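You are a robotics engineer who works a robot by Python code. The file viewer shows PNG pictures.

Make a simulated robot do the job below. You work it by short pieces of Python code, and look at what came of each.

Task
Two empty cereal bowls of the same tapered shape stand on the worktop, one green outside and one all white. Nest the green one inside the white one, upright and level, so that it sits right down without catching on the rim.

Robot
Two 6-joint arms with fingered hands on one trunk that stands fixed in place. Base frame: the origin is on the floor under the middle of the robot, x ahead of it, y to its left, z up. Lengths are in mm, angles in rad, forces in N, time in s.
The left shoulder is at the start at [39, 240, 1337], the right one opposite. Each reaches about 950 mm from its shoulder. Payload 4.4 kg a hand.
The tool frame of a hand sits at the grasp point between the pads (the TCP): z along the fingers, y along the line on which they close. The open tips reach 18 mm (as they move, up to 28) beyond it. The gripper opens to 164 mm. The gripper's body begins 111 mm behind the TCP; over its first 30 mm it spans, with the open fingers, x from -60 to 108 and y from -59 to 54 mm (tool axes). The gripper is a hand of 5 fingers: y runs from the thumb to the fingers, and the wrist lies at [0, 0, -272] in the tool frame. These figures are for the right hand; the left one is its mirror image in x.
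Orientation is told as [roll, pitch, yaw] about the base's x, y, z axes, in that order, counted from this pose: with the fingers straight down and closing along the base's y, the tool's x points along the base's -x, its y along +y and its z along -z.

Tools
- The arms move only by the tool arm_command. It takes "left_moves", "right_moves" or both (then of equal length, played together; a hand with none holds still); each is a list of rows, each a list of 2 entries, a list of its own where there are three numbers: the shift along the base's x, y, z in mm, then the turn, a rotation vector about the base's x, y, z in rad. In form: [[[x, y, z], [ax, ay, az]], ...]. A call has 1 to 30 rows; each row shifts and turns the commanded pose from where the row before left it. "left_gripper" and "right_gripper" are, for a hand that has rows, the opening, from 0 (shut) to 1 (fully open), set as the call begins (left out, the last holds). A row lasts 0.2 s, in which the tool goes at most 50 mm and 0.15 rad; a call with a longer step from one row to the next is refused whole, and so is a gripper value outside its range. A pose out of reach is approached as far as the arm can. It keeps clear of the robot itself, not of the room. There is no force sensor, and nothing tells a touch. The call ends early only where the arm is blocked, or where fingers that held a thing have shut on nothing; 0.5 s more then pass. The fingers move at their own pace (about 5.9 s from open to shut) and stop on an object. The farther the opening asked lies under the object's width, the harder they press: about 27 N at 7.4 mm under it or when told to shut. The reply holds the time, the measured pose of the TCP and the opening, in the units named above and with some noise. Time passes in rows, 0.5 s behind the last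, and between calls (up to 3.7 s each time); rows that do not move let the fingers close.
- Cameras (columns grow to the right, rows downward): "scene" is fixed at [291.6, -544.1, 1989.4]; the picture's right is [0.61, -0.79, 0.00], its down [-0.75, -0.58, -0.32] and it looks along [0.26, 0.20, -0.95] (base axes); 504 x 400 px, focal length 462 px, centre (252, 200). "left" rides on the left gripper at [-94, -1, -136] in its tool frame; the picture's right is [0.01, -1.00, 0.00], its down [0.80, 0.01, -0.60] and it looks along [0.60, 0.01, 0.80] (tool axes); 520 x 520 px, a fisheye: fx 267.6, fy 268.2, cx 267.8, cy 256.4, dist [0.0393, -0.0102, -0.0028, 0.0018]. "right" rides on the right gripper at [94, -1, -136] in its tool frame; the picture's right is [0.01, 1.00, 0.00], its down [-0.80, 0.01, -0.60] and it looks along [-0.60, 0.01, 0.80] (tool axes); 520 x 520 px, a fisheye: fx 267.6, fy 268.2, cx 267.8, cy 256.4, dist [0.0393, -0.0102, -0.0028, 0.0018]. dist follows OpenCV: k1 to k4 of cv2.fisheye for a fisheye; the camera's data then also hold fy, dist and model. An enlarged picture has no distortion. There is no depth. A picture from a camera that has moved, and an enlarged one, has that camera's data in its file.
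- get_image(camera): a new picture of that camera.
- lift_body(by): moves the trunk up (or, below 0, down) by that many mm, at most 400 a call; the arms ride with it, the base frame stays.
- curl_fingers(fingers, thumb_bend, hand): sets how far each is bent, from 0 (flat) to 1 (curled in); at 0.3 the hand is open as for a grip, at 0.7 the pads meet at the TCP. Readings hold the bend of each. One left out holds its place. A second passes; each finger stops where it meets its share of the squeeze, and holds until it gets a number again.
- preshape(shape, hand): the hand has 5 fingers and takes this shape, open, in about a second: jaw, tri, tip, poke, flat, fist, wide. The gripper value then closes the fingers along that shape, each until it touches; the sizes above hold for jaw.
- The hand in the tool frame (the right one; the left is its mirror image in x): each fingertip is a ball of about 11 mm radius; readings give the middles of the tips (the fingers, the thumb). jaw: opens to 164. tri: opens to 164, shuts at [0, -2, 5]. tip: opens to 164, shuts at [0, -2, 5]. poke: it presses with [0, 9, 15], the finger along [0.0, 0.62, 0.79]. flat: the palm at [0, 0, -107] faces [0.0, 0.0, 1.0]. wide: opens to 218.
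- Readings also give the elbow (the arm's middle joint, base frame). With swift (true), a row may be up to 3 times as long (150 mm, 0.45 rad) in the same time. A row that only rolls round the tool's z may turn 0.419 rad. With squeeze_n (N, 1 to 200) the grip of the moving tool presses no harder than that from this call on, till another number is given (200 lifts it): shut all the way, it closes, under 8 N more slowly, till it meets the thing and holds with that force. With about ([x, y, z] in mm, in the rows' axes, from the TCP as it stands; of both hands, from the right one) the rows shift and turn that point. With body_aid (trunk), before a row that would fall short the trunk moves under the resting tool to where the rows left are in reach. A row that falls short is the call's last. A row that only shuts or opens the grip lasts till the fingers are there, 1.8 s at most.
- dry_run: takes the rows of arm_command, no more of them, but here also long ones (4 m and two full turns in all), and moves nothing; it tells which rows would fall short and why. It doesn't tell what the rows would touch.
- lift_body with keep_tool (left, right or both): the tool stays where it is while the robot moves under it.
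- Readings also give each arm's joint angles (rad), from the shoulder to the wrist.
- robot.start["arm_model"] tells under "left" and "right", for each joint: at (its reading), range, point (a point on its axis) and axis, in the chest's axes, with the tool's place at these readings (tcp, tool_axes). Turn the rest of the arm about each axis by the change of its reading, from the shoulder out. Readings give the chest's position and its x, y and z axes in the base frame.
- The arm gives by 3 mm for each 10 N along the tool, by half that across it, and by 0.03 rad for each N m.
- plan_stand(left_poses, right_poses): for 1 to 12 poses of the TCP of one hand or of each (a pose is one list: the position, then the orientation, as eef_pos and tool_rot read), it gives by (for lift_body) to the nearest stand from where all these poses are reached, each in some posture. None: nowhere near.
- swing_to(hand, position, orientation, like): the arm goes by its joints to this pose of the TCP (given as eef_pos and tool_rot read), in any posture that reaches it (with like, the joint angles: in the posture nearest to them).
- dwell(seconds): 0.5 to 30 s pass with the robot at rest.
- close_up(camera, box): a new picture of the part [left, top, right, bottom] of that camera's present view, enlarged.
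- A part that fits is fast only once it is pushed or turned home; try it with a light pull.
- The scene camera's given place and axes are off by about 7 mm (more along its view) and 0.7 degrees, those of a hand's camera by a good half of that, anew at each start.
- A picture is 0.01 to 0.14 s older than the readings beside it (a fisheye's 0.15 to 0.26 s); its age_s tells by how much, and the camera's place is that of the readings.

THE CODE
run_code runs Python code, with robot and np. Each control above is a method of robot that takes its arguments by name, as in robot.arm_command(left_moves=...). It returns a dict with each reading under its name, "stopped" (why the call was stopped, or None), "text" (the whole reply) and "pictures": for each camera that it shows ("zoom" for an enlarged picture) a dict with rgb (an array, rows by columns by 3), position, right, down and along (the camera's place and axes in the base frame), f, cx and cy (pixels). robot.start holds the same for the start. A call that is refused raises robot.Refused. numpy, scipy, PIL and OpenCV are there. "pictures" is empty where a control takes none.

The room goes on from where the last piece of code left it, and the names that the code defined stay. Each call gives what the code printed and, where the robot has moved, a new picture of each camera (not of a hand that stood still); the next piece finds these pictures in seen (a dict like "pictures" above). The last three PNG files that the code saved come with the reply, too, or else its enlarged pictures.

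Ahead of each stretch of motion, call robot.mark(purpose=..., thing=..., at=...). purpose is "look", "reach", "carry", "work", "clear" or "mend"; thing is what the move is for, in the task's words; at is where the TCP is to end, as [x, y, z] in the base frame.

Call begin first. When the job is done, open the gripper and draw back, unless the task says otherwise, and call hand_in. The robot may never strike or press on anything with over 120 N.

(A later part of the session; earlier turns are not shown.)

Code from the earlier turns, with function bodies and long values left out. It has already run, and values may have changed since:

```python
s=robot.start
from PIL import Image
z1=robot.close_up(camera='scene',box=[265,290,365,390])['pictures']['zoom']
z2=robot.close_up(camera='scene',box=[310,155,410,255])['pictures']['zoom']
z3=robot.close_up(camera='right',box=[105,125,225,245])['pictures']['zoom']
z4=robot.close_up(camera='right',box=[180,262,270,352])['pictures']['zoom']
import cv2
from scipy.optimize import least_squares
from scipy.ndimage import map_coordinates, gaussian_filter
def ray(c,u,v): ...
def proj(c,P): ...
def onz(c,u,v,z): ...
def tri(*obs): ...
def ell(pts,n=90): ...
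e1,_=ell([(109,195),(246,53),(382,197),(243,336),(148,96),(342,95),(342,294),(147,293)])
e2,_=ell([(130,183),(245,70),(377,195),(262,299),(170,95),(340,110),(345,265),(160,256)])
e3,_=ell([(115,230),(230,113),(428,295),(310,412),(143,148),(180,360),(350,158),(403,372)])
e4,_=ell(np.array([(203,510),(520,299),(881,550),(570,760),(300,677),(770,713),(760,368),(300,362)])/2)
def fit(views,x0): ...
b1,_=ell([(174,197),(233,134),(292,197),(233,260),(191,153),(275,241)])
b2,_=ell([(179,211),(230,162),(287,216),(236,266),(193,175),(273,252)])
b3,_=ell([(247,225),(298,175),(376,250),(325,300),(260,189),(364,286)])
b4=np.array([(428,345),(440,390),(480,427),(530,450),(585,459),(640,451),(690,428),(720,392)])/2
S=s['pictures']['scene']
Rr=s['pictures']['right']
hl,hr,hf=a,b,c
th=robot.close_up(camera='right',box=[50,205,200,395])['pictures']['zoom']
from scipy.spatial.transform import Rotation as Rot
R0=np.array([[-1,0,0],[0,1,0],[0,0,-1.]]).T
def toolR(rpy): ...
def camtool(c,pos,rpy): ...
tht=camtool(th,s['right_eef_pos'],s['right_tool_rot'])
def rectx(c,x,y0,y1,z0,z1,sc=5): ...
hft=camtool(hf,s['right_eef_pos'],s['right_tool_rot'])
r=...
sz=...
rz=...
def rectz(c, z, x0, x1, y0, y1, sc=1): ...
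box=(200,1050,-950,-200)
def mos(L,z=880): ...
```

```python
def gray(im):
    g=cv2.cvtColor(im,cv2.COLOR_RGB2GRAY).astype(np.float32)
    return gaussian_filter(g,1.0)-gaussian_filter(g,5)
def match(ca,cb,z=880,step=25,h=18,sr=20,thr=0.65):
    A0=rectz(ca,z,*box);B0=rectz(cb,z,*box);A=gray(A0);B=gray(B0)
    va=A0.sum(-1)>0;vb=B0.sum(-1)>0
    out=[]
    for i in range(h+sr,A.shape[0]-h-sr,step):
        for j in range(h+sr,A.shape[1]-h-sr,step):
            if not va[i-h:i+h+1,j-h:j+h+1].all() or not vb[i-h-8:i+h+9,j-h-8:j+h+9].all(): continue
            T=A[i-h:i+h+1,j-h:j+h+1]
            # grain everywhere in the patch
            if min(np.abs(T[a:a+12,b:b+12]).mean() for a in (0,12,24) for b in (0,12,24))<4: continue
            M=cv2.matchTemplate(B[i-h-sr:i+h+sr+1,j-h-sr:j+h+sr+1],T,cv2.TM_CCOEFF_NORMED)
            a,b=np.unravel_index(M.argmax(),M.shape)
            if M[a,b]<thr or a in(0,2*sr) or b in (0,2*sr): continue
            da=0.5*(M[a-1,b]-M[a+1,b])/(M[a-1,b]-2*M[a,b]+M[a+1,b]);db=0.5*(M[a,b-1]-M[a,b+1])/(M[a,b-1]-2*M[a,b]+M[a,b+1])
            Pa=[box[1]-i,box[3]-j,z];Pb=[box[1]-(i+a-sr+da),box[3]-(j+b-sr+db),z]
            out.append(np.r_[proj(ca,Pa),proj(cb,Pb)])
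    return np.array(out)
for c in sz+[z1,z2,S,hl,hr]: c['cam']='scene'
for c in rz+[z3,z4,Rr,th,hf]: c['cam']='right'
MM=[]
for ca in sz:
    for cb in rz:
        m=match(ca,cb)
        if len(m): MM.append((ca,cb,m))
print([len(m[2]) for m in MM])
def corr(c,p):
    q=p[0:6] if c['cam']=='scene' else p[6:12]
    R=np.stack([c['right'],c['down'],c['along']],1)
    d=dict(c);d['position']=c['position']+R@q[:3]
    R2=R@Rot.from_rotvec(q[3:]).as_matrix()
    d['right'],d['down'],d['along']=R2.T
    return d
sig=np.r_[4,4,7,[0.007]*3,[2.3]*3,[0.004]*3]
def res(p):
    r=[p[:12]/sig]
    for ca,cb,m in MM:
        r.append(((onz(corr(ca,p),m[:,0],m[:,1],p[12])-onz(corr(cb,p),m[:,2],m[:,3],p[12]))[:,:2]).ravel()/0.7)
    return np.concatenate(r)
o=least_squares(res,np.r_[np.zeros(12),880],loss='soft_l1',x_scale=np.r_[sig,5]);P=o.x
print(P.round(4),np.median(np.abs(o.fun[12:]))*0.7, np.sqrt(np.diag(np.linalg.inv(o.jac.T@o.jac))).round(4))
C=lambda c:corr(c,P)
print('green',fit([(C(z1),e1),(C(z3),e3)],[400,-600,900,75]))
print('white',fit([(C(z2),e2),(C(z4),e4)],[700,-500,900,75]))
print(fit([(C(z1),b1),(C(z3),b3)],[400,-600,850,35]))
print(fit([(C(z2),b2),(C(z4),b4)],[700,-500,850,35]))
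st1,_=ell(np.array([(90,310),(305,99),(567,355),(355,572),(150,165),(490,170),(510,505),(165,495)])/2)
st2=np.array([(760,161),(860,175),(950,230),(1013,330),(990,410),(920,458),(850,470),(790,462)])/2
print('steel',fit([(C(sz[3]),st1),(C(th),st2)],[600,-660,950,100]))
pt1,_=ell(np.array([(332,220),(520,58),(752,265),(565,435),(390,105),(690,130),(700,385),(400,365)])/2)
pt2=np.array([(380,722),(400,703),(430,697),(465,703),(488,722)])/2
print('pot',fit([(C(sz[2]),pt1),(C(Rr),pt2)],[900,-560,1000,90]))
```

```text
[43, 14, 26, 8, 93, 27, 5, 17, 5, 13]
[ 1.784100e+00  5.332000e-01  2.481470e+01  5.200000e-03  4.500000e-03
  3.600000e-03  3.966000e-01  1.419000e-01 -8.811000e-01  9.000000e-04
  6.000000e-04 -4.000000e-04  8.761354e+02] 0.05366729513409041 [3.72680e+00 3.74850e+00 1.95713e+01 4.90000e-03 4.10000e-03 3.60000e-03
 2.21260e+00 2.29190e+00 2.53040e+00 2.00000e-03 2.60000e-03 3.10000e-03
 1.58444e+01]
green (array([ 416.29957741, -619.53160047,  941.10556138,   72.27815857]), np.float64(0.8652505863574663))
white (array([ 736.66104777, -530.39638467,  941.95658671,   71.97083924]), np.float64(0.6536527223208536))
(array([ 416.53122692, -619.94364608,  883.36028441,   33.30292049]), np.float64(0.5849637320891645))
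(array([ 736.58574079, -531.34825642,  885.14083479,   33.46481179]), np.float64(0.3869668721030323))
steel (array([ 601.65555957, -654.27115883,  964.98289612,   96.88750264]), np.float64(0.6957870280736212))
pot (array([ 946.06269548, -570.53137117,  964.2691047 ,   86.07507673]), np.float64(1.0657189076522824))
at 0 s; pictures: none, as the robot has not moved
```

```python
am=s['arm_model']['right']
CA=np.array(s['chest axes']).T;CP=np.array(s['chest position'])
def fk(q):
    R=np.eye(3);t=np.zeros(3);pts=[]
    for i in range(7):
        ax=np.array(am['axis'][i]);p=np.array(am['point'][i]);pts.append(CP+CA@(R@p+t))
        if not ax.any(): continue
        Ri=Rot.from_rotvec(ax/np.linalg.norm(ax)*(q[i]-am['at'][i])).as_matrix()
        t=R@(p-Ri@p)+t;R=R@Ri
    return CP+CA@(R@np.array(am['tcp'])+t),CA@R@np.array(am['tool_axes']).T,pts
print(fk(am['at'])[0])
def ik(pos,rpy,q0):
    def r(q):
        p,R,_=fk(q);return np.r_[p-pos,300*Rot.from_matrix(R@toolR(rpy).T).as_rotvec(),q[2]]
    o=least_squares(r,q0);return o.x,np.linalg.norm(o.fun)
p0=np.array(s['right_eef_pos'])
for al in (0.35,0.42,0.48):
    W=[np.array([414,-620,1040]),np.array([414,-620,940]),np.array([414,-620,1060]),np.array([734,-530,1060]),np.array([734,-530,952])]
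    rows=[[list(map(float,W[0]-p0)),[0,-al,0]]]+[[list(map(float,W[i+1]-W[i])),[0,0,0]] for i in range(4)]
    print(al,robot.dry_run(right_moves=rows)['text'])
    q=np.array(am['at'])
    for w in W:
        q,e=ik(w,[0,-al,0],q);print(w,q.round(2),round(e,1),fk(q)[2][3].round())
```

```text
[ 352.54666 -435.14364 1223.30261]
0.35 right hand would fall short: row 1, 2, 3, 4 (row 1: the arm can't take that pose from this posture; short by 252.0 mm and 0.332 rad; another posture of the arm reaches the last pose; with body_aid the robot looks for a place from which the rows are in reach)
right fingertips at the last pose, as now bent (base frame): [[691.0, -438.0, 932.0], [718.0, -438.0, 942.0], [744.0, -438.0, 952.0], [771.0, -438.0, 962.0], [730.0, -627.0, 950.0]]
[ 414 -620 1040] [-0.48  1.93 -0.    1.67 -1.19  0.75  1.49] 16.2 [  51. -579. 1439.]
[ 414 -620  940] [-1.14  2.4   0.    1.61  0.39  0.25  0.25] 0.0 [ 179. -518. 1473.]
[ 414 -620 1060] [-0.43  1.93 -0.    1.64 -1.18  0.83  1.49] 23.2 [  51. -578. 1440.]
[ 734 -530 1060] [-1.66  3.05  0.    0.19 -2.65 -1.08  4.2 ] 16.4 [ 324. -384. 1332.]
[ 734 -530  952] [-1.82  3.11 -0.    0.19 -2.56 -0.9   4.16] 28.0 [ 318. -380. 1278.]
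0.42 right hand would fall short: row 1, 2, 3, 4 (row 1: the arm can't take that pose from this posture; short by 253.0 mm and 0.401 rad; another posture of the arm reaches the last pose; with body_aid the robot looks for a place from which the rows are in reach)
right fingertips at the last pose, as now bent (base frame): [[692.0, -438.0, 930.0], [719.0, -438.0, 941.0], [744.0, -438.0, 953.0], [771.0, -438.0, 965.0], [730.0, -627.0, 950.0]]
[ 414 -620 1040] [-0.51  1.93 -0.    1.67 -1.16  0.67  1.47] 27.0 [  50. -579. 1438.]
[ 414 -620  940] [-1.13  2.35 -0.    1.65  0.68  0.21 -0.08] 0.0 [ 164. -528. 1471.]
[ 414 -620 1060] [-0.46  1.93  0.    1.64 -1.15  0.75  1.46] 34.6 [  51. -578. 1440.]
[ 734 -530 1060] [-1.67  3.04 -0.    0.19 -2.6  -1.04  4.17] 4.5 [ 322. -387. 1329.]
[ 734 -530  952] [-1.84  3.1  -0.    0.19 -2.5  -0.86  4.11] 17.1 [ 315. -383. 1275.]
0.48 right hand would fall short: row 1, 2, 3, 4 (row 1: the arm can't take that pose from this posture; short by 255.0 mm and 0.471 rad; another posture of the arm reaches the last pose; with body_aid the robot looks for a place from which the rows are in reach)
right fingertips at the last pose, as now bent (base frame): [[694.0, -438.0, 927.0], [719.0, -438.0, 941.0], [744.0, -438.0, 954.0], [770.0, -438.0, 967.0], [730.0, -627.0, 950.0]]
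[ 414 -620 1040] [-0.55  1.93  0.    1.67 -1.13  0.58  1.43] 35.5 [  50. -579. 1437.]
[ 414 -620  940] [-0.45  1.54  0.    1.72 -1.66  0.66  1.61] 0.0 [  -8. -597. 1319.]
[ 414 -620 1060] [-0.49  1.93  0.    1.64 -1.12  0.67  1.43] 43.8 [  51. -579. 1439.]
[ 734 -530 1060] [-1.53  3.02 -0.    0.48 -2.56 -0.86  4.04] 0.0 [ 326. -379. 1372.]
[ 734 -530  952] [-1.85  3.1  -0.    0.19 -2.44 -0.82  4.07] 8.2 [ 313. -386. 1271.]
at 0 s; pictures: scene
```

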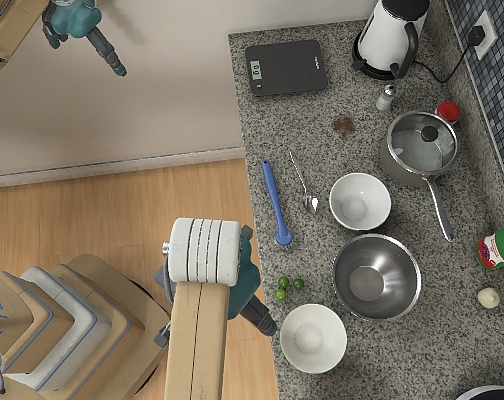

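```python
def rows_between(poses,cur=None):
    # poses: list of (pos, Rotation relative to fingers-down)
    rows=[];p,R=cur
    for p2,R2 in poses:
        rows.append([list(map(float,np.array(p2)-p)),list(map(float,(R2*R.inv()).as_rotvec()))]);p,R=np.array(p2,float),R2
    return rows
E=lambda r,p,y:Rot.from_euler('xyz',[r,p,y])
cur=(p0,E(0,0,0))
for yaw in (0.1,0,-0.12):
  for al in (0.3,0.35,0.4,0.45,0.5):
    t=robot.dry_run(right_moves=rows_between([([736,-530,1040],E(0,-al,yaw)),([736,-530,945],E(0,-al,yaw))],cur))['text']
    print(yaw,al,t.split('\n')[0][:230])
for yaw in (-0.4,-0.7,-1.0,-1.3):
    al=0.42
    t=robot.dry_run(right_moves=rows_between([([414,-620,1010],E(0,-al,yaw)),([414,-620,935],E(0,-al,yaw)),([414,-620,1030],E(0,-al,yaw)),([414,-620,1050],E(0,-al,yaw)),([736,-530,1040],E(0,-al,0)),([736,-530,945],E(0,-al,0))],cur))['text']
    print(yaw,al,t.split('\n')[0][:230])
```

```text
0.1 0.3 right hand would fall short: row 1, 2 (row 1: joint 5 at its end (1 is at the shoulder); short by 369.0 mm and 0.262 rad; the last pose is in reach with the trunk moved by -50.0 mm; with body_aid the robot looks for a place from w
0.1 0.35 right hand would fall short: row 1 (row 1: joint 5 at its end (1 is at the shoulder); short by 346.0 mm and 0.279 rad; another posture of the arm reaches the last pose; with body_aid the robot looks for a place from which the rows
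0.1 0.4 every row is in reach
0.1 0.45 every row is in reach
0.1 0.5 every row is in reach
0 0.3 right hand would fall short: row 1, 2 (row 1: joint 5 at its end (1 is at the shoulder); short by 369.0 mm and 0.244 rad; the last pose is in reach with the trunk moved by -50.0 mm; with body_aid the robot looks for a place from w
0 0.35 right hand would fall short: row 1 (row 1: joint 5 at its end (1 is at the shoulder); short by 357.0 mm and 0.297 rad; another posture of the arm reaches the last pose; with body_aid the robot looks for a place from which the rows
0 0.4 right hand would fall short: row 1 (row 1: joint 5 at its end (1 is at the shoulder); short by 323.0 mm and 0.279 rad; another posture of the arm reaches the last pose; with body_aid the robot looks for a place from which the rows
0 0.45 every row is in reach
0 0.5 every row is in reach
-0.12 0.3 right hand would fall short: row 1, 2 (row 1: joint 5 at its end (1 is at the shoulder); short by 369.0 mm and 0.262 rad; the last pose is in reach with the trunk moved by -50.0 mm; with body_aid the robot looks for a place from w
-0.12 0.35 right hand would fall short: row 1 (row 1: joint 5 at its end (1 is at the shoulder); short by 357.0 mm and 0.297 rad; another posture of the arm reaches the last pose; with body_aid the robot looks for a place from which the rows
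-0.12 0.4 right hand would fall short: row 1 (row 1: joint 5 at its end (1 is at the shoulder); short by 335.0 mm and 0.314 rad; another posture of the arm reaches the last pose; with body_aid the robot looks for a place from which the rows
-0.12 0.45 every row is in reach
-0.12 0.5 every row is in reach
-0.4 0.42 right hand would fall short: row 1, 2, 3, 4, 5 (row 1: the arm can't take that pose from this posture; short by 272.0 mm and 0.559 rad; another posture of the arm reaches the last pose; with body_aid the robot looks for a place fr
-0.7 0.42 right hand would fall short: row 1, 2, 3, 4, 5 (row 1: the arm can't take that pose from this posture; short by 272.0 mm and 0.785 rad; another posture of the arm reaches the last pose; with body_aid the robot looks for a place fr
-1.0 0.42 right hand would fall short: row 1, 2, 3, 4 (row 1: the arm can't take that pose from this posture; short by 271.0 mm and 1.03 rad; another posture of the arm reaches the last pose; with body_aid the robot looks for a place from w
-1.3 0.42 right hand would fall short: row 1, 2, 3, 4 (row 1: the arm can't take that pose from this posture; short by 270.0 mm and 1.292 rad; another posture of the arm reaches the last pose; with body_aid the robot looks for a place from
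at 0 s; pictures: scene
```

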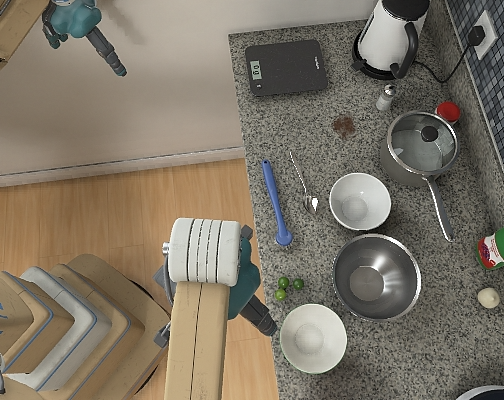

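```python
lo=np.array([r[0] for r in am['range']]);hi=np.array([r[1] for r in am['range']]);idx=[0,1,3,4,5,6]
off=p0-fk(am['at'])[0]
def ik(pos,R,q0):
    Rm=R.as_matrix()@R0
    def r(x):
        q=np.zeros(7);q[idx]=x
        p,Rq,_=fk(q);return np.r_[p+off-pos,300*Rot.from_matrix(Rq@Rm.T).as_rotvec()]
    o=least_squares(r,np.clip(np.array(q0)[idx],lo[idx]+1e-4,hi[idx]-1e-4),bounds=(lo[idx],hi[idx]))
    q=np.zeros(7);q[idx]=o.x
    J=np.stack([(fk(q+1e-4*np.eye(7)[i])[2][5]-fk(q)[2][5])/1e-4 for i in (0,1,3)],1)
    return q,np.linalg.norm(o.fun),np.linalg.svd(J)[1][-1]*np.sign(np.linalg.det(J))
qs=np.array([0.3,1.2,0,1.5,-1.2,1.3,1.8])
print(ik(p0,E(0,0,0),am['at']))
for al in (0.33,0.38,0.42):
    for z in (945,1000,1050):
        q,e,m=ik(np.array([734,-530,z]),E(0,-al,0),qs);print('W',al,z,q.round(2),round(e,1),round(m))
for yaw in (0,-0.3,-0.6,-0.9,-1.2):
    for z in (935,990,1050):
        q,e,m=ik(np.array([414,-620,z]),E(0,-0.38,yaw),qs);print('G',yaw,z,q.round(2),round(e,1),round(m),fk(q)[2][3].round())
```

```text
(array([ 0.38641696,  1.76342876,  0.        ,  2.03696525, -1.21769014,
        1.79999115,  2.1581839 ]), np.float64(1.2868076043150818e-13), np.float64(-32.099437592120616))
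W 0.33 945 [ 1.01  0.67  0.    0.43 -2.55  1.27  1.21] 0.0 -40
W 0.33 1000 [ 1.01  0.71  0.    0.59 -2.54  1.41  1.27] 0.0 -64
W 0.33 1050 [ 1.05  0.74  0.    0.64 -2.54  1.51  1.29] 0.0 -72
W 0.38 945 [ 0.92  0.68  0.    0.6  -2.51  1.28  1.26] 0.0 -67
W 0.38 1000 [ 0.93  0.72  0.    0.72 -2.5   1.4   1.31] 0.0 -83
W 0.38 1050 [ 0.98  0.75  0.    0.76 -2.5   1.5   1.33] 0.0 -90
W 0.42 945 [ 0.86  0.69  0.    0.7  -2.49  1.27  1.28] 0.0 -81
W 0.42 1000 [ 0.88  0.73  0.    0.8  -2.47  1.39  1.33] 0.0 -95
W 0.42 1050 [ 0.93  0.77  0.    0.84 -2.47  1.48  1.36] 0.0 -102
G 0 935 [-0.36  1.5   0.    1.7  -1.68  0.85  1.6 ] 0.0 -100 [-1.000e+00 -5.970e+02  1.303e+03]
G 0 990 [-0.63  1.93  0.    1.72 -1.21  0.54  1.5 ] 4.9 0 [  48. -580. 1435.]
G 0 1050 [-0.46  1.93  0.    1.65 -1.17  0.78  1.48] 31.2 0 [  51. -578. 1439.]
G -0.3 935 [-0.34  1.47  0.    1.78 -1.91  0.93  2.08] 0.0 -103 [-1.000e+00 -5.960e+02  1.293e+03]
G -0.3 990 [-0.59  1.93  0.    1.81 -1.56  0.58  2.13] 3.7 0 [  49. -580. 1436.]
G -0.3 1050 [-0.42  1.93  0.    1.76 -1.45  0.81  2.04] 30.0 0 [  51. -578. 1440.]
G -0.6 935 [-0.26  1.39  0.    1.83 -2.1   1.12  2.45] 0.0 -117 [   5. -592. 1262.]
G -0.6 990 [-0.38  1.71  0.    1.88 -1.88  0.93  2.55] 0.0 -49 [  23. -595. 1371.]
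G -0.6 1050 [-0.39  1.93  0.    1.85 -1.65  0.89  2.53] 19.5 0 [  52. -578. 1441.]
G -0.9 935 [-0.14  1.27  0.    1.84 -2.25  1.35  2.74] 0.0 -139 [  21. -582. 1221.]
G -0.9 990 [-0.18  1.49  0.    1.89 -2.06  1.29  2.82] 0.0 -93 [  26. -597. 1297.]
G -0.9 1050 [-0.36  1.93  0.    1.9  -1.74  0.99  2.91] 2.6 0 [  52. -578. 1442.]
G -1.2 935 [-0.03  1.15  0.    1.81 -2.36  1.57  2.97] 0.0 -160 [  45. -566. 1182.]
G -1.2 990 [ 0.    1.29  0.    1.84 -2.21  1.6   3.  ] 6.1 -135 [  54. -583. 1231.]
G -1.2 1050 [ 0.06  1.44  0.    1.84 -2.05  1.63  3.  ] 14.2 -107 [  63. -593. 1283.]
at 0 s; pictures: none, as the robot has not moved
```

```python
from math import comb
def bez(ctrl,t):
    ctrl=np.array(ctrl,float);n=len(ctrl)-1
    return sum(comb(n,i)*(1-t)**(n-i)*t**i*ctrl[i] for i in range(n+1))
ease=lambda u:u*u*(3-2*u)
AL,PS=0.35,-0.45
N=11
path=[]
for i in range(1,N+1):
    t=ease(i/N)
    path.append((bez([p0,[395,-465,1090],[418,-585,1015]],t),E(0,-AL*t,PS*t)))
q=np.array(am['at'])
for p,R in path+[(np.array([414,-612,990]),E(0,-AL,PS)),(np.array([414,-620,975]),E(0,-AL,PS)),(np.array([414,-620,935]),E(0,-AL,PS))]:
    q,e,m=ik(p,R,q);print(p.round(),q.round(2),round(e,1),round(m))
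print(robot.dry_run(right_moves=rows_between(path+[(np.array([414,-612,990]),E(0,-AL,PS)),(np.array([414,-620,975]),E(0,-AL,PS)),(np.array([414,-620,935]),E(0,-AL,PS)),(np.array([414,-616,975]),E(0,-AL,PS)),(np.array([460,-560,1030]),E(0,-AL,PS*0.8)),(np.array([734,-530,1050]),E(0,-AL,0)),(np.array([734,-530,945]),E(0,-AL,0))],cur))['text'])
rb,_=ell(np.array([(35,230),(110,117),(198,230),(125,337),(55,155),(175,160),(175,305),(62,300)])/2)
for z in (980,1020,1060):
    Q=onz(C(Rr),rb[:,0],rb[:,1],z);print('red',z,(Q.max(0)+Q.min(0))/2,(Q.max(0)-Q.min(0))/2)
print(onz(C(Rr),75,110,885))
```

```text
[ 361. -437. 1214.] [ 0.33  1.81  0.    2.04 -1.21  1.73  2.14] 0.0 -22
[ 366. -442. 1198.] [ 0.21  1.93  0.    2.05 -1.18  1.56  2.12] 2.0 0
[ 372. -449. 1174.] [ 0.14  1.93  0.    2.06 -1.23  1.48  2.15] 6.0 0
[ 380. -462. 1147.] [ 0.05  1.93  0.    2.06 -1.29  1.37  2.19] 9.8 0
[ 388. -478. 1118.] [-0.05  1.93  0.    2.05 -1.37  1.26  2.24] 12.5 0
[ 396. -498. 1090.] [-0.16  1.93  0.    2.04 -1.45  1.15  2.29] 13.5 0
[ 403. -521. 1065.] [-0.25  1.93  0.    2.01 -1.52  1.03  2.33] 12.8 0
[ 409. -544. 1044.] [-0.34  1.93  0.    1.98 -1.58  0.93  2.38] 10.5 0
[ 414. -565. 1028.] [-0.4   1.93  0.    1.95 -1.63  0.85  2.42] 7.3 0
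[ 417. -579. 1019.] [-0.45  1.93  0.    1.93 -1.67  0.79  2.45] 4.5 0
[ 418. -585. 1015.] [-0.46  1.93  0.    1.92 -1.68  0.77  2.46] 3.4 0
[ 414 -612  990] [-0.41  1.76  0.    1.85 -1.75  0.86  2.35] 0.0 -39
[ 414 -620  975] [-0.35  1.63  0.    1.82 -1.83  0.94  2.3 ] 0.0 -67
[ 414 -620  935] [-0.27  1.42  0.    1.79 -1.99  1.06  2.24] 0.0 -113
right hand would fall short: row 3, 4, 5, 6, 7, 8, 9, 10, 11, 12, 13, 14, 15, 16 (row 3: the arm can't take that pose from this posture; short by 27.0 mm and 0.052 rad; another posture of the arm reaches the last pose; with body_aid the robot looks for a place from which the rows are in reach)
right fingertips at the last pose, as now bent (base frame): [[691.0, -438.0, 925.0], [718.0, -438.0, 935.0], [744.0, -438.0, 945.0], [771.0, -438.0, 954.0], [730.0, -627.0, 942.0]]
red 980 [ 268.78008131 -776.46171064  980.        ] [92.65148439 90.49772878  0.        ]
red 1020 [ 268.27139188 -740.44167001 1020.        ] [82.82869341 80.9032762   0.        ]
red 1060 [ 267.76270244 -704.42162938 1060.        ] [73.00590243 71.30882361  0.        ]
[ 271.73285556 -804.02543855  885.        ]
at 0 s; pictures: scene
```

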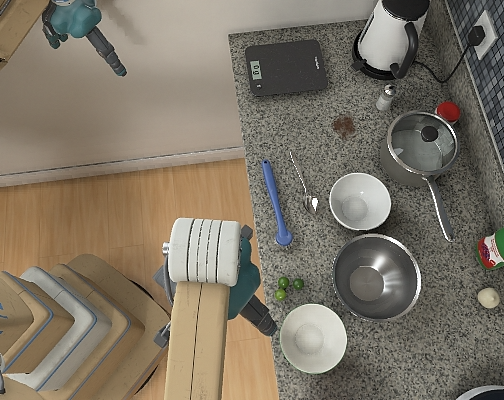

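```python
PS=-0.48
path=[]
for i in range(1,N+1):
    t=ease(i/N)
    path.append((bez([p0,[420,-465,1110],[440,-585,1015]],t),E(0,-AL*t**1.6,PS*t)))
q=np.array(am['at'])
rest=[(np.array([422,-610,990]),E(0,-AL,PS)),(np.array([414,-620,972]),E(0,-AL,PS)),(np.array([414,-620,935]),E(0,-AL,PS))]
for p,R in path+rest:
    q,e,m=ik(p,R,q);print(p.round(),q.round(2),round(e,1),round(m))
print(robot.dry_run(right_moves=rows_between(path+rest+[(np.array([414,-616,975]),E(0,-AL,PS)),(np.array([470,-550,1030]),E(0,-AL,PS*0.8)),(np.array([734,-530,1050]),E(0,-AL,0)),(np.array([734,-530,945]),E(0,-AL,0))],cur))['text'])
```

```text
[ 362. -437. 1215.] [ 0.39  1.73  0.    2.03 -1.24  1.81  2.17] 0.0 -38
[ 370. -442. 1201.] [ 0.38  1.69  0.    2.03 -1.3   1.82  2.2 ] 0.0 -47
[ 380. -449. 1180.] [ 0.34  1.65  0.    2.02 -1.36  1.79  2.22] 0.0 -55
[ 392. -462. 1155.] [ 0.27  1.63  0.    2.01 -1.43  1.73  2.24] 0.0 -59
[ 404. -478. 1128.] [ 0.18  1.63  0.    1.99 -1.5   1.63  2.25] 0.0 -59
[ 415. -498. 1100.] [ 0.09  1.64  0.    1.98 -1.57  1.5   2.27] 0.0 -58
[ 424. -521. 1073.] [-0.01  1.65  0.    1.96 -1.64  1.38  2.3 ] 0.0 -58
[ 431. -544. 1050.] [-0.08  1.64  0.    1.93 -1.71  1.28  2.34] 0.0 -61
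[ 436. -565. 1032.] [-0.13  1.62  0.    1.91 -1.79  1.21  2.37] 0.0 -67
[ 439. -579. 1019.] [-0.16  1.59  0.    1.9  -1.85  1.17  2.39] 0.0 -72
[ 440. -585. 1015.] [-0.17  1.58  0.    1.89 -1.87  1.16  2.4 ] 0.0 -75
[ 422 -610  990] [-0.3   1.64  0.    1.85 -1.83  1.    2.36] 0.0 -65
[ 414 -620  972] [-0.33  1.6   0.    1.83 -1.86  0.98  2.33] 0.0 -74
[ 414 -620  935] [-0.26  1.41  0.    1.79 -2.    1.08  2.28] 0.0 -115
every row is in reach
right fingertips at the last pose, as now bent (base frame): [[691.0, -438.0, 925.0], [718.0, -438.0, 935.0], [744.0, -438.0, 945.0], [771.0, -438.0, 955.0], [730.0, -627.0, 943.0]]
at 0 s; pictures: scene
```

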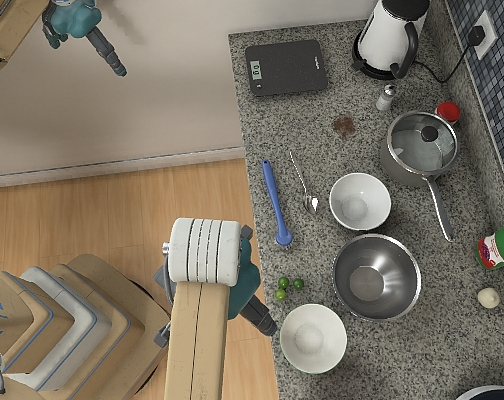

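```python
robot.mark(purpose='reach',thing='green bowl',at=[414,-620,935])
r=robot.preshape(shape='tri',hand='right');print(r['right_fingertips'],r['right_grip_width'],r['stopped'])
r=robot.arm_command(right_moves=rows_between(path,cur));print(r['text'])
cur=path[-1];r1=r
```

```text
[[43.0, 92.7, 6.5], [14.0, 92.5, 6.8], [-13.9, 92.8, 6.9], [-43.3, 92.9, 7.0], [-0.1, -95.3, 3.5]] 164.0 None
time_s: 4.3
left_eef_pos: [652.1, 242.4, 997.0]
left_tool_rot: [0.001, 0.002, 0.0]
left_grip_width: 163.8
left_shape: jaw
left_bend: [0.3, 0.3]
left_fingertips: [[-43.7, 93.5, 5.5], [-13.3, 92.8, 5.9], [12.8, 93.2, 5.4], [43.4, 93.5, 6.4], [-0.2, -96.9, 3.5]]
left_joint angles: [0.944, 0.274, 0.0, 1.11, 0.316, -2.018, 1.735]
left_elbow: [341.4, 287.8, 1157.2]
right_eef_pos: [433.9, -587.2, 1014.2]
right_tool_rot: [-0.003, -0.348, -0.475]
right_grip_width: 164.0
right_shape: tri
right_bend: [0.3, 0.3]
right_fingertips: [[43.0, 92.7, 6.5], [14.0, 92.5, 6.8], [-13.9, 92.8, 6.9], [-43.3, 92.9, 7.0], [-0.1, -95.3, 3.5]]
right_joint angles: [-0.211, 1.628, 0.0, 1.899, -1.847, 1.107, 2.41]
right_elbow: [30.2, -594.3, 1341.3]
right joints allow a turn about the tool's z of: [0.524, -5.411]
trunk travel left (down, up): [-581.0, 161.0]
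chest position: [7.5, -3.4, 1327.9]
chest axes: [[0.9999, 0.0, -0.012], [0.0, 1.0, 0.0024], [0.012, -0.0024, 0.9999]]
at 4 s; pictures: scene, right
```

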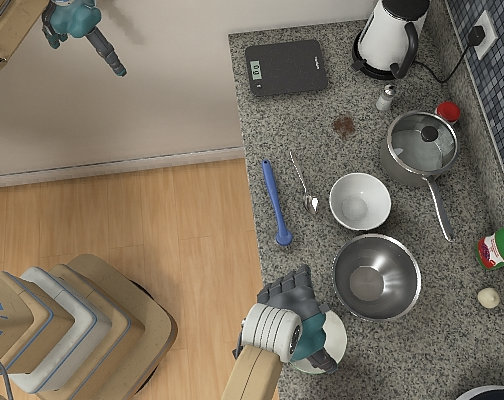

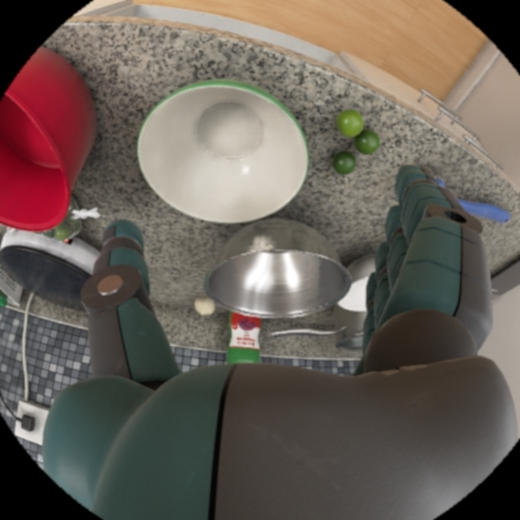

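```python
for i in range(4):
    g=robot.get_image(camera='right');c=g['pictures']['right']
    print(g.get('time_s'),g.get('right_eef_pos'),g.get('right_tool_rot'),g.get('chest position'),c['position'],c['along'])
R1=c;R1['cam']='right'
g1=robot.close_up(camera='right',box=[125,55,320,250])['pictures']['zoom'];g1['cam']='right'
g1b=robot.close_up(camera='right',box=[260,60,460,260])['pictures']['zoom'];g1b['cam']='right'
s1=robot.close_up(camera='scene',box=[225,255,385,385])['pictures']['zoom'];s1['cam']='scene'
Image.fromarray(g1['rgb']).resize((1040,1040),Image.BICUBIC).save('a.png')
Image.fromarray(s1['rgb']).resize((1008,800),Image.BICUBIC).save('b.png')
```

```text
None None None None [ 314.3 -525.1 1110.4] [ 0.7459 -0.3772 -0.5489]
None None None None [ 314.3 -525.1 1110.4] [ 0.7459 -0.3772 -0.5489]
None None None None [ 314.3 -525.1 1110.4] [ 0.7459 -0.3772 -0.5489]
None None None None [ 314.3 -525.1 1110.4] [ 0.7459 -0.3772 -0.5489]
at 4 s; pictures: a.png, b.png
```

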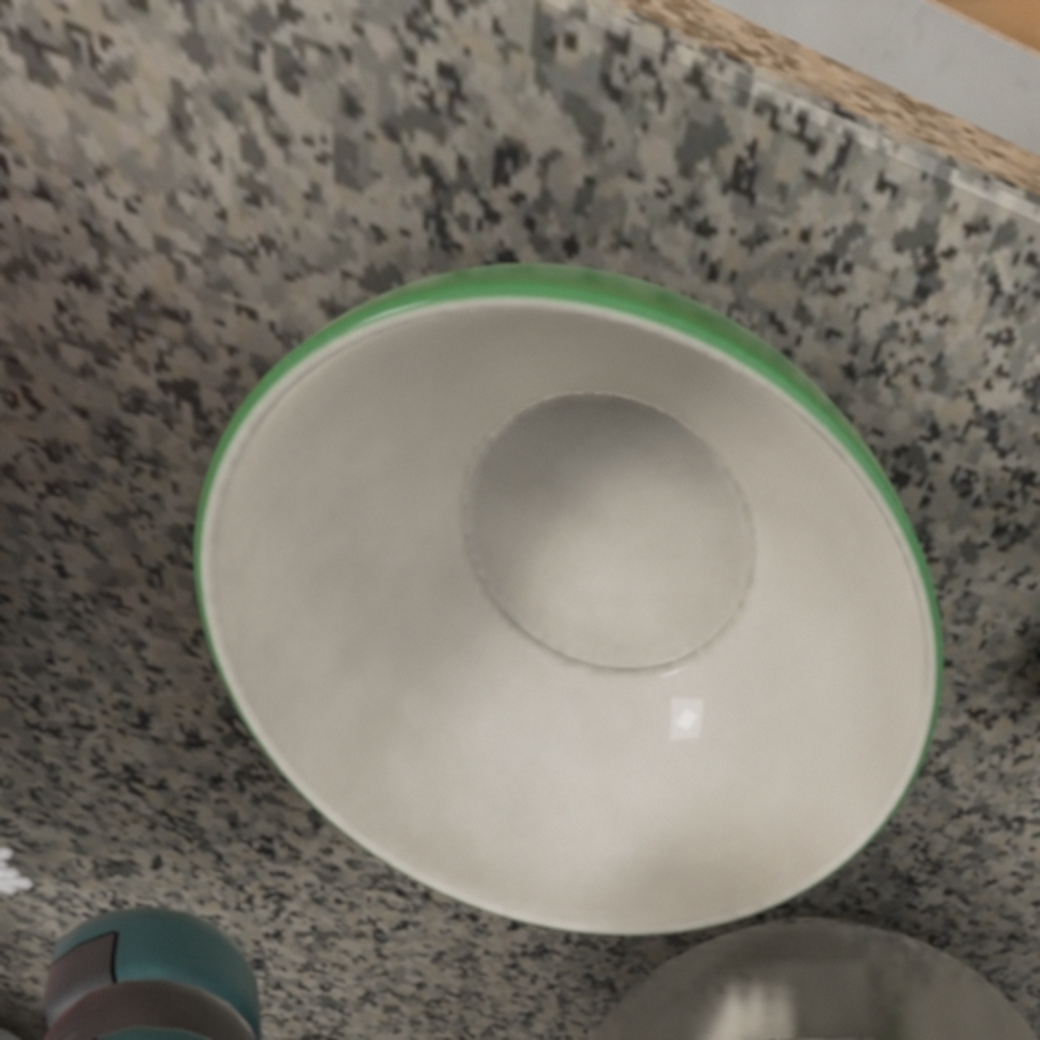

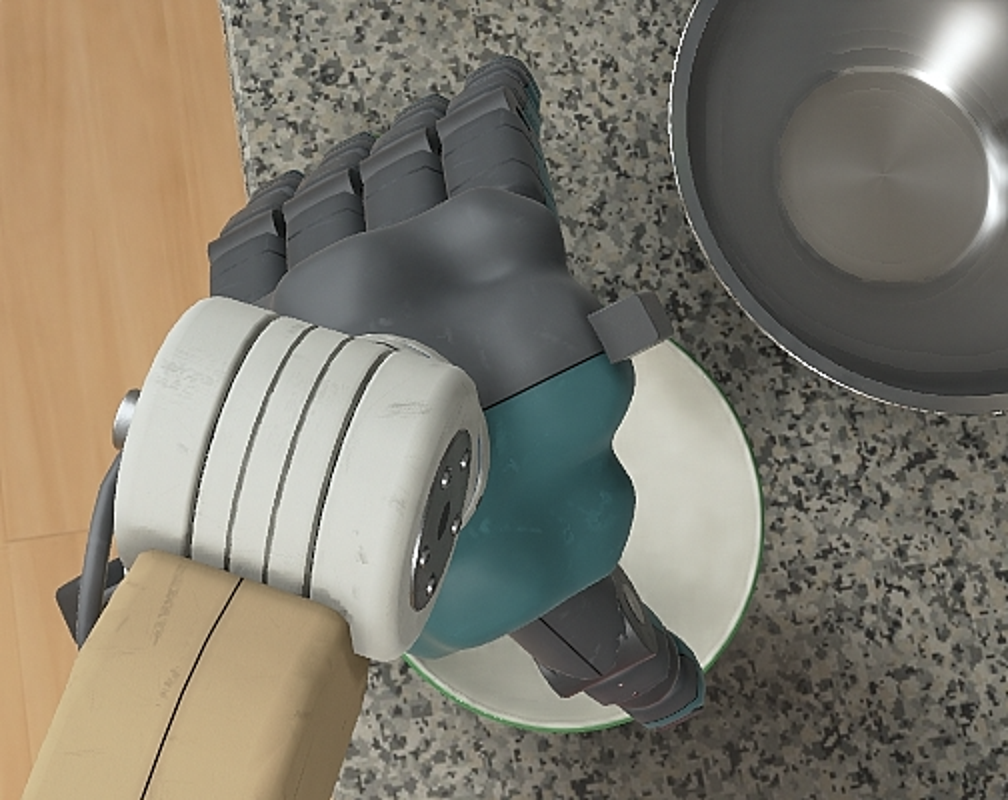

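```python
print(camtool(R1,r1['right_eef_pos'],r1['right_tool_rot'])['position'])
for ca in sz+rz:
    for cb in (g1,g1b):
        m=match(ca,cb,step=15)
        if len(m): MM.append((ca,cb,m))
print([len(m[2]) for m in MM])
for c in rz+[z3,z4,Rr,th,hf]: c['v']=0
for c in (R1,g1,g1b): c['v']=1
NV=2
def corr(c,p):
    q=p[0:6] if c['cam']=='scene' else p[6:12]+p[13+6*c['v']:19+6*c['v']]
    R=np.stack([c['right'],c['down'],c['along']],1)
    d=dict(c);d['position']=c['position']+R@q[:3]
    R2=R@Rot.from_rotvec(q[3:]).as_matrix()
    d['right'],d['down'],d['along']=R2.T
    return d
def BA(P0):
    sv=np.tile([1,1,1,.002,.002,.002],NV)
    def res(p):
        r=[p[:12]/sig,p[13:]/sv]
        for ca,cb,m in MM:
            a,b=corr(ca,p),corr(cb,p)
            k=(1110/(corr(S,p)['position'][2]-p[12]))
            r.append(((onz(a,m[:,0],m[:,1],p[12])-onz(b,m[:,2],m[:,3],p[12]))[:,:2]).ravel()/0.6*k)
        return np.concatenate(r)
    x0=np.zeros(13+6*NV);x0[:len(P0)]=P0
    o=least_squares(res,x0,loss='soft_l1',f_scale=2,x_scale=np.r_[sig,5,sv])
    np.set_printoptions(suppress=True,linewidth=160)
    print(o.x.round(4),np.median(np.abs(o.fun[12+6*NV:]))*0.6,'\n',np.sqrt(np.diag(np.linalg.inv(o.jac.T@o.jac))).round(4)[:13])
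    return o.x
P=BA(np.r_[np.zeros(12),880])
def circ(x,y,z,r,n=120):
    t=np.linspace(0,2*np.pi,n,endpoint=False);return np.stack([x+r*np.cos(t),y+r*np.sin(t),np.full(n,z)],-1)
def edges(c,pts,w=8,kind='bright'):
    p,nn=ell(pts,120);im=c['rgb'].astype(float)
    g=gaussian_filter(im[...,2],0.8)
    ss=np.arange(-w,w+.01,0.25);out=[]
    for a,n_ in zip(p,nn):
        tt=np.array([-n_[1],n_[0]])
        v=np.mean([map_coordinates(g,[a[1]+ss*n_[1]+k*tt[1],a[0]+ss*n_[0]+k*tt[0]],order=1) for k in range(-3,4)],0)
        d=-np.gradient(gaussian_filter(v,2));out.append(a+ss[d.argmax()]*n_)
    return np.array(out)
eg1=edges(g1,np.array([(201,560),(520,297),(936,660),(630,934),(290,365),(300,795),(780,390),(860,855)])/2)
E1=edges(z1,e1);E3=edges(z3,e3)
print('green',fit([(C(z1),E1),(C(z3),E3),(C(g1),eg1)],[400,-600,900,75]))
print('green hand only',fit([(C(z3),E3),(C(g1),eg1)],[400,-600,900,75]))
print('green raw hand',fit([(z3,E3),(g1,eg1)],[400,-600,900,75]))
print('white',fit([(C(z2),e2),(C(z4),e4)],[700,-500,900,75]))
bg1,_=ell(np.array([(463,515),(595,392),(756,550),(630,671),(500,420),(720,638)])/2)
print('bottom',fit([(C(z1),b1),(C(z3),b3),(C(g1),bg1)],[400,-600,850,35]))
print(fit([(C(z2),b2),(C(z4),b4)],[700,-500,850,35]))
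print('steel',fit([(C(sz[3]),st1),(C(th),st2)],[600,-660,950,100]))
for nm,a,b,c in [('lime1',(701,737),(456,376),(350,124)),('lime2',(708,706),(469,402),(366,141)),('lime3',(746,710),(439,418),(344,162))]:
    print(nm,tri((C(S),a[0]/2.5,a[1]/2.5),(C(Rr),b[0]/2,b[1]/2),(C(R1),*c)))
im=cv2.resize(g1['rgb'],None,fx=2,fy=2)
for p in eg1: cv2.circle(im,(int(p[0]*2+1),int(p[1]*2+1)),2,(255,0,0),-1)
Image.fromarray(im).save('a.png')
```

```text
[ 9.38761829e+01  1.18230588e-01 -1.36390096e+02]
[43, 14, 26, 8, 93, 27, 5, 17, 5, 13, 14, 32, 24, 6, 10, 42, 88, 1, 95, 29]
[ 12.2196  -2.9944   6.1052   0.0061   0.0014   0.0155  -1.2581   1.0114  -1.2073   0.0008  -0.0039   0.0074 861.8995   0.8407   0.5892   0.4028   0.0017
  -0.       0.0019  -1.1614  -0.3853  -0.647   -0.0014  -0.0009  -0.0003] 0.11281410727205593 
 [3.9239 3.2497 4.0414 0.0032 0.0037 0.0041 1.9984 2.0342 1.9956 0.0018 0.0032 0.0031 3.2859]
green (array([ 419.18460652, -626.38491802,  929.602625  ,   73.1209556 ]), np.float64(0.2738834078011896))
green hand only (array([ 419.07461468, -626.35136924,  929.68544562,   73.15013561]), np.float64(0.2839038860832033))
green raw hand (array([ 422.16926345, -625.75180969,  926.89498612,   73.63518639]), np.float64(0.3954396426431262))
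white (array([ 750.13994681, -538.24678351,  929.39151888,   74.02081575]), np.float64(0.6348969353707474))
bottom (array([ 419.46414255, -626.56151539,  870.10058242,   34.35200596]), np.float64(0.6215865156686282))
(array([ 749.74870429, -539.02175031,  871.09620588,   34.41657148]), np.float64(0.43731138612448095))
steel (array([ 609.8597083 , -664.50783374,  953.00200101,   99.62490253]), np.float64(0.6597576005790091))
lime1 (array([ 459.99679671, -512.58177461,  874.48287167]), [0.4426061676519679, 0.6968310225694636, 0.4846554184990059])
lime2 (array([ 488.49005463, -501.41754514,  871.86496669]), [0.4719177091470331, 0.6155749291157222, 0.5783394714425488])
lime3 (array([ 506.50872678, -532.53488517,  871.8651843 ]), [0.22309897750210395, 0.49257154292303257, 0.5620863931269138])
at 4 s; pictures: a.png
```

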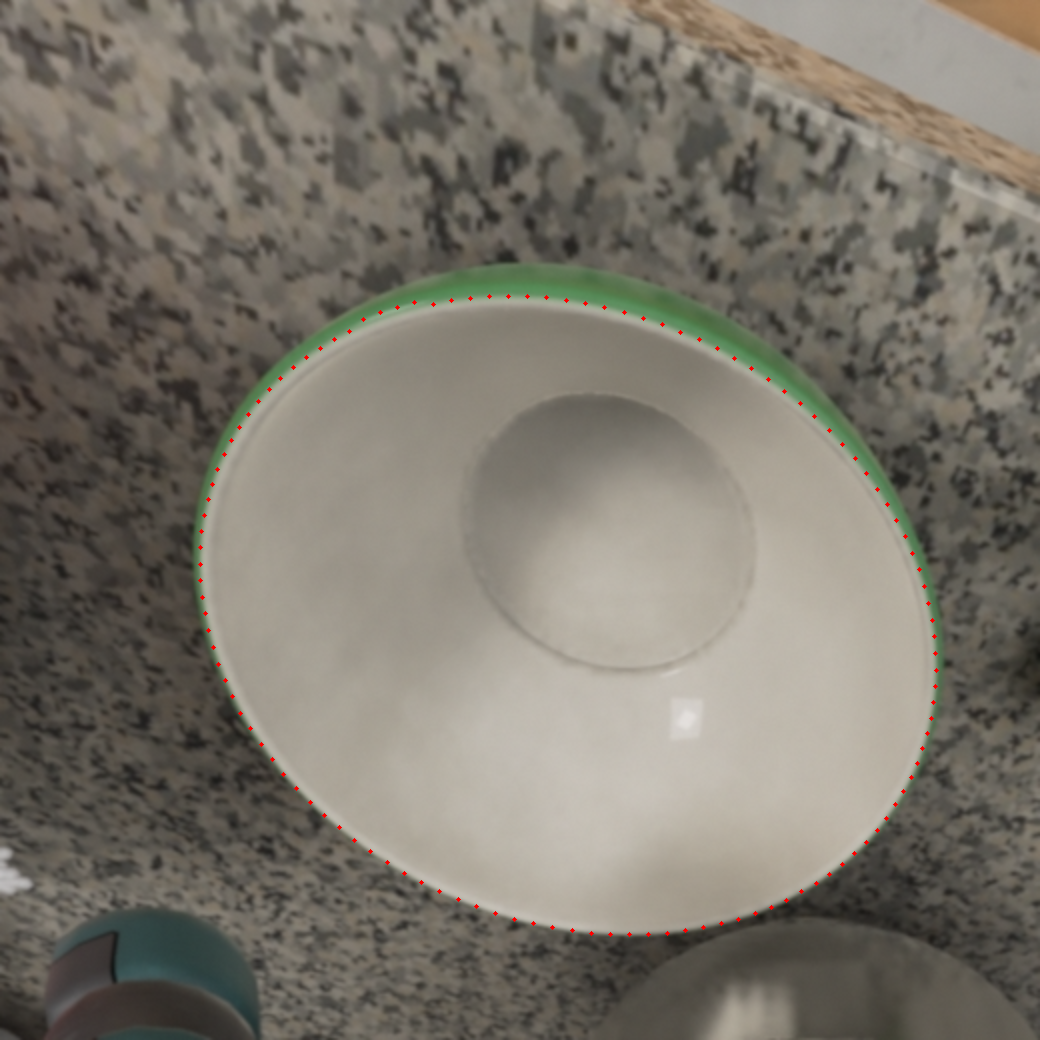

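```python
def fkr(r):
    global CA,CP
    CA=np.array(r['chest axes']).T;CP=np.array(r['chest position'])
    return fk(r['right_joint angles'])[0]
print(fkr(s),s['right_eef_pos']);print(fkr(r1),r1['right_eef_pos'])
off=np.array(r1['right_eef_pos'])-fkr(r1)
print(robot.dry_run(right_moves=[[[0,0,0],[0,0,0]]])['text'])
print((np.array(r1['right_eef_pos'])+np.array(r1['right_fingertips'])@toolR(r1['right_tool_rot']).T).round(1))
def BA(P0,sp=1.0,sr=.002):
    sv=np.tile([sp]*3+[sr]*3,NV)
    def res(p):
        r=[p[:12]/sig,p[13:]/sv]
        k=(1110/(corr(S,p)['position'][2]-p[12]))
        for ca,cb,m in MM:
            a,b=corr(ca,p),corr(cb,p)
            r.append(((onz(a,m[:,0],m[:,1],p[12])-onz(b,m[:,2],m[:,3],p[12]))[:,:2]).ravel()/0.6*k)
        return np.concatenate(r)
    x0=np.zeros(13+6*NV);x0[:len(P0)]=P0
    o=least_squares(res,x0,loss='soft_l1',f_scale=2,x_scale=np.r_[sig,5,sv])
    print(o.x.round(4),np.median(np.abs(o.fun[12+6*NV:]))*0.6,'\n',np.sqrt(np.diag(np.linalg.inv(o.jac.T@o.jac))).round(4)[:13])
    return o.x
sig=np.r_[5,5,8,[0.009]*3,[2.8]*3,[0.005]*3]
P=BA(P,2.0,0.003)
print('green',fit([(C(z1),E1),(C(z3),E3),(C(g1),eg1)],[400,-600,900,75]))
wf=fit([(C(z2),e2),(C(z4),e4)],[700,-500,900,75]);print('white',wf)
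# outer profile from the silhouette of the white bowl
sil=np.array([(240,402),(270,355),(305,318),(345,286),(400,257),(450,238),(500,227),(550,223),(600,227),(650,241),(700,263),(750,296),(800,343),(835,395),(860,455)])/2
from scipy.interpolate import CubicSpline
sil=CubicSpline(np.arange(len(sil)),sil)(np.linspace(0,len(sil)-1,200))
for d in range(0,70,5):
    Q=onz(C(z4),sil[:,0],sil[:,1],wf[0][2]-d);rr=np.hypot(Q[:,0]-wf[0][0],Q[:,1]-wf[0][1]);print(d,rr[:100].min().round(1),rr[100:].min().round(1))
for al in (0.35,0.38,0.41,0.44):
    q,e,m=ik(np.array([750,-538,930]),E(0,-al,0),qs);print('W',al,q.round(2),round(e,1),round(m))
```

```text
[ 352.82378221 -434.89997225 1223.16117543] [359.5, -435.8, 1219.8]
[ 425.91818769 -585.14292481 1019.2709167 ] [433.9, -587.2, 1014.2]
every row is in reach
right fingertips at the last pose, as now bent (base frame): [[444.0, -486.0, 995.0], [468.0, -499.0, 1005.0], [491.0, -511.0, 1015.0], [515.0, -523.0, 1025.0], [391.0, -672.0, 1013.0]]
[[ 442.4 -487.4  993.2]
 [ 466.6 -500.  1002.8]
 [ 490.1 -511.8 1012.2]
 [ 514.8 -524.4 1022.1]
 [ 391.4 -672.5 1011.2]]
[ 13.1485  -3.8793   5.4522   0.0038   0.0032   0.029   -0.8453   0.0938  -1.7917   0.0017  -0.0124   0.0152 861.1553   1.6129   1.0514   0.6996   0.0021
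   0.0004   0.0051  -2.1926  -0.9983  -1.6946  -0.0014  -0.0037  -0.0009] 0.1179820717922286 
 [4.6555 4.0439 6.0965 0.0038 0.0045 0.0074 2.5381 2.5867 2.6649 0.0023 0.0056 0.0053 4.9843]
green (array([ 415.68181877, -627.51252281,  928.76395036,   73.21479255]), np.float64(0.29054267845642634))
white (array([ 747.84642626, -543.676379  ,  928.45156467,   73.99730742]), np.float64(0.6228785895474489))
0 74.9 76.4
5 73.5 74.2
10 72.5 72.3
15 71.7 70.8
20 70.2 69.2
25 68.2 67.5
30 65.6 65.2
35 62.3 62.0
40 58.9 58.4
45 54.9 54.5
50 50.6 50.2
55 46.1 45.7
60 41.6 41.2
65 37.2 36.6
W 0.35 [ 1.12  0.65  0.    0.18 -2.55  1.1   1.11] 9.3 0
W 0.38 [ 1.12  0.65  0.    0.18 -2.53  1.08  1.1 ] 4.6 0
W 0.41 [ 1.09  0.66  0.    0.21 -2.51  1.07  1.1 ] 0.0 -6
W 0.44 [ 0.97  0.67  0.    0.43 -2.49  1.13  1.17] 0.0 -40
at 4 s; pictures: scene
```

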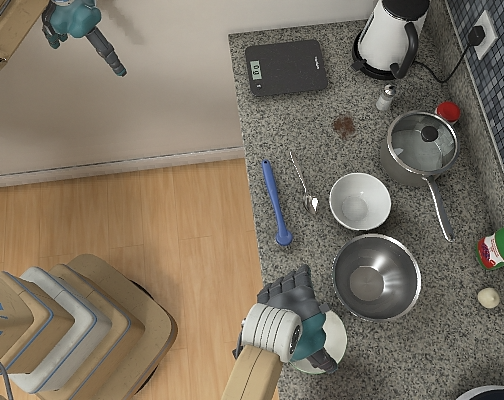

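```python
def clean(thr=0.8):
    global MM
    out=[]
    for ca,cb,m in MM:
        e=np.linalg.norm((onz(C(ca),m[:,0],m[:,1],P[12])-onz(C(cb),m[:,2],m[:,3],P[12])),axis=1)
        if (e<thr).sum(): out.append((ca,cb,m[e<thr]))
    print(sum(len(m[2]) for m in MM),'->',sum(len(m[2]) for m in out));MM=out
clean()
for sp,sr in ((2.0,.003),(1.0,.002)):
    P=BA(P,sp,sr)
    gf=fit([(C(z1),E1),(C(z3),E3),(C(g1),eg1)],[400,-600,900,75]);print('green',gf)
    wf=fit([(C(z2),e2),(C(z4),e4)],[700,-500,900,75]);print('white',wf)
curm=(np.array([434.5,-586.5,1015.5]),cur[1])
for al in (0.36,0.39,0.42,0.45):
  for ps in (-0.5,):
    print(al,ps,robot.dry_run(right_moves=rows_between([([426,-612,985],E(0,-al,ps)),([420,-626,965],E(0,-al,ps)),([420,-626,922],E(0,-al,ps)),([420,-622,960],E(0,-al,ps)),([480,-550,1020],E(0,-al,ps*.8)),([748,-538,1030],E(0,-al,0)),([748,-538,932],E(0,-al,0))],curm))['text'].split('\n')[0])
```

```text
592 -> 551
[  2.6966  -1.5503   3.9782   0.0093   0.0067   0.0031   0.1689  -0.192   -0.4897  -0.0013   0.0014   0.0002 859.1612   0.7585  -0.03    -0.3226   0.0004
  -0.0004  -0.0003  -0.6686  -0.0679   0.0729  -0.0009   0.0009   0.0004] 0.07147736588801636 
 [3.6902 3.8619 5.8163 0.0038 0.0037 0.0042 2.4263 2.5315 2.4821 0.0022 0.0034 0.0032 4.7656]
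green (array([ 421.78519561, -624.70480587,  927.95305012,   73.41187205]), np.float64(0.23262815648069418))
white (array([ 754.08817973, -532.97987001,  927.6409797 ,   74.62461737]), np.float64(0.6946537063288204))
[  3.2494  -1.0584   5.4589   0.0101   0.0066   0.0035   0.3802   0.3876  -0.1021  -0.0015   0.0015   0.0005 860.043    0.4094   0.0308  -0.0738   0.0004
  -0.0004  -0.0003  -0.3584   0.0185   0.0608  -0.0007   0.0006   0.0004] 0.07077267972075725 
 [3.5261 3.6281 4.082  0.0035 0.0036 0.0038 2.1486 2.2464 2.1963 0.0017 0.0031 0.0029 3.4865]
green (array([ 422.37543013, -624.35742809,  928.68231748,   73.25663962]), np.float64(0.23440795806503473))
white (array([ 754.05861645, -532.93319736,  928.41437531,   74.48332769]), np.float64(0.6924462097510851))
0.36 -0.5 right hand would fall short: row 7 (row 7: the arm is stretched; short by 39.0 mm and 0.0 rad; the last pose is in reach with the trunk moved by -50.0 mm; with body_aid the robot looks for a place from which the rows are in reach)
0.39 -0.5 right hand would fall short: row 7 (row 7: the arm is stretched; short by 11.0 mm and 0.0 rad; the last pose is in reach with the trunk moved by -50.0 mm; with body_aid the robot looks for a place from which the rows are in reach)
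0.42 -0.5 every row is in reach
0.45 -0.5 every row is in reach
at 4 s; pictures: scene
```

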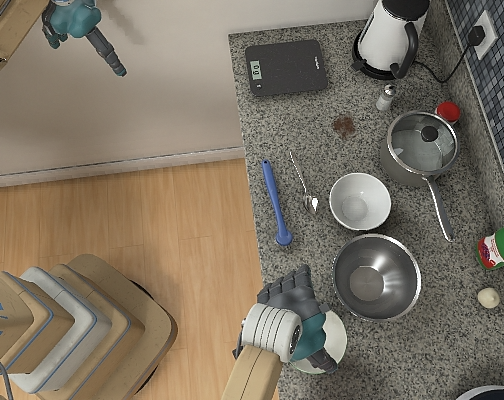

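```python
def ballring(c,Pc,rad,n=60):
    d=Pc-c['position'];L=np.linalg.norm(d);d=d/L
    u=np.cross(d,[0.1,0.2,1]);u/=np.linalg.norm(u);v=np.cross(d,u);t=np.linspace(0,2*np.pi,n)
    rr=rad*np.sqrt(1-(rad/L)**2);cc=Pc-d*rad**2/L
    return proj(c,cc+rr*(np.cos(t)[:,None]*u+np.sin(t)[:,None]*v))
def tips(r): return np.array(r['right_eef_pos'])+np.array(r['right_fingertips'])@toolR(r['right_tool_rot']).T
def draw(c,curves,sc=2):
    im=cv2.resize(c['rgb'],None,fx=sc,fy=sc,interpolation=cv2.INTER_CUBIC)
    for k in curves:
        for p in k: cv2.circle(im,(int(round(p[0]*sc+.5)),int(round(p[1]*sc+.5))),1,(255,0,0),-1)
    return im
ta=robot.close_up(camera='right',box=[80,200,170,290])['pictures']['zoom']
tb=robot.close_up(camera='right',box=[330,155,480,305])['pictures']['zoom']
for c in (ta,tb): c['cam']='right';c['v']=1
T=tips(r1);rad=[11,11,11,11,14]
Image.fromarray(np.hstack([draw(c,[ballring(C(c),T[i],rad[i]) for i in range(5)],1.5) for c in (ta,tb)])).save('a.png')
Image.fromarray(draw(s1,[ballring(C(s1),T[i],rad[i]) for i in range(5)])).save('b.png')
for al in (0.42,0.44,0.46):
  for ps2 in (0,-0.08):
    q,e,m=ik(np.array([751,-533,934]),E(0,-al,ps2),qs);print('W',al,ps2,q.round(2),round(e,1),round(m))
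    ps=-0.5
    print(robot.dry_run(right_moves=rows_between([([426,-612,985],E(0,-al,ps)),([419,-623,958],E(0,-al,ps)),([419,-623,924],E(0,-al,ps)),([420,-622,960],E(0,-al,ps)),([480,-550,1020],E(0,-al,ps*.8)),([753,-533,1030],E(0,-al,ps2)),([753,-533,932],E(0,-al,ps2))],curm))['text'].split('\n')[0][:120])
print('steel',fit([(C(sz[3]),st1),(C(th),st2)],[600,-660,950,100]))
```

```text
W 0.42 0 [ 1.01  0.66  0.    0.4  -2.51  1.14  1.17] 0.0 -34
every row is in reach
W 0.42 -0.08 [ 0.97  0.65  0.    0.47 -2.55  1.16  1.3 ] 0.0 -46
every row is in reach
W 0.44 0 [ 0.96  0.66  0.    0.48 -2.49  1.15  1.2 ] 0.0 -47
every row is in reach
W 0.44 -0.08 [ 0.93  0.65  0.    0.54 -2.54  1.16  1.32] 0.0 -57
every row is in reach
W 0.46 0 [ 0.92  0.67  0.    0.54 -2.48  1.15  1.22] 0.0 -57
every row is in reach
W 0.46 -0.08 [ 0.9   0.66  0.    0.6  -2.53  1.16  1.34] 0.0 -66
every row is in reach
steel (array([ 613.97389057, -660.86955235,  952.36994617,  100.14953236]), np.float64(0.7581759493515484))
at 4 s; pictures: scene, a.png, b.png
```

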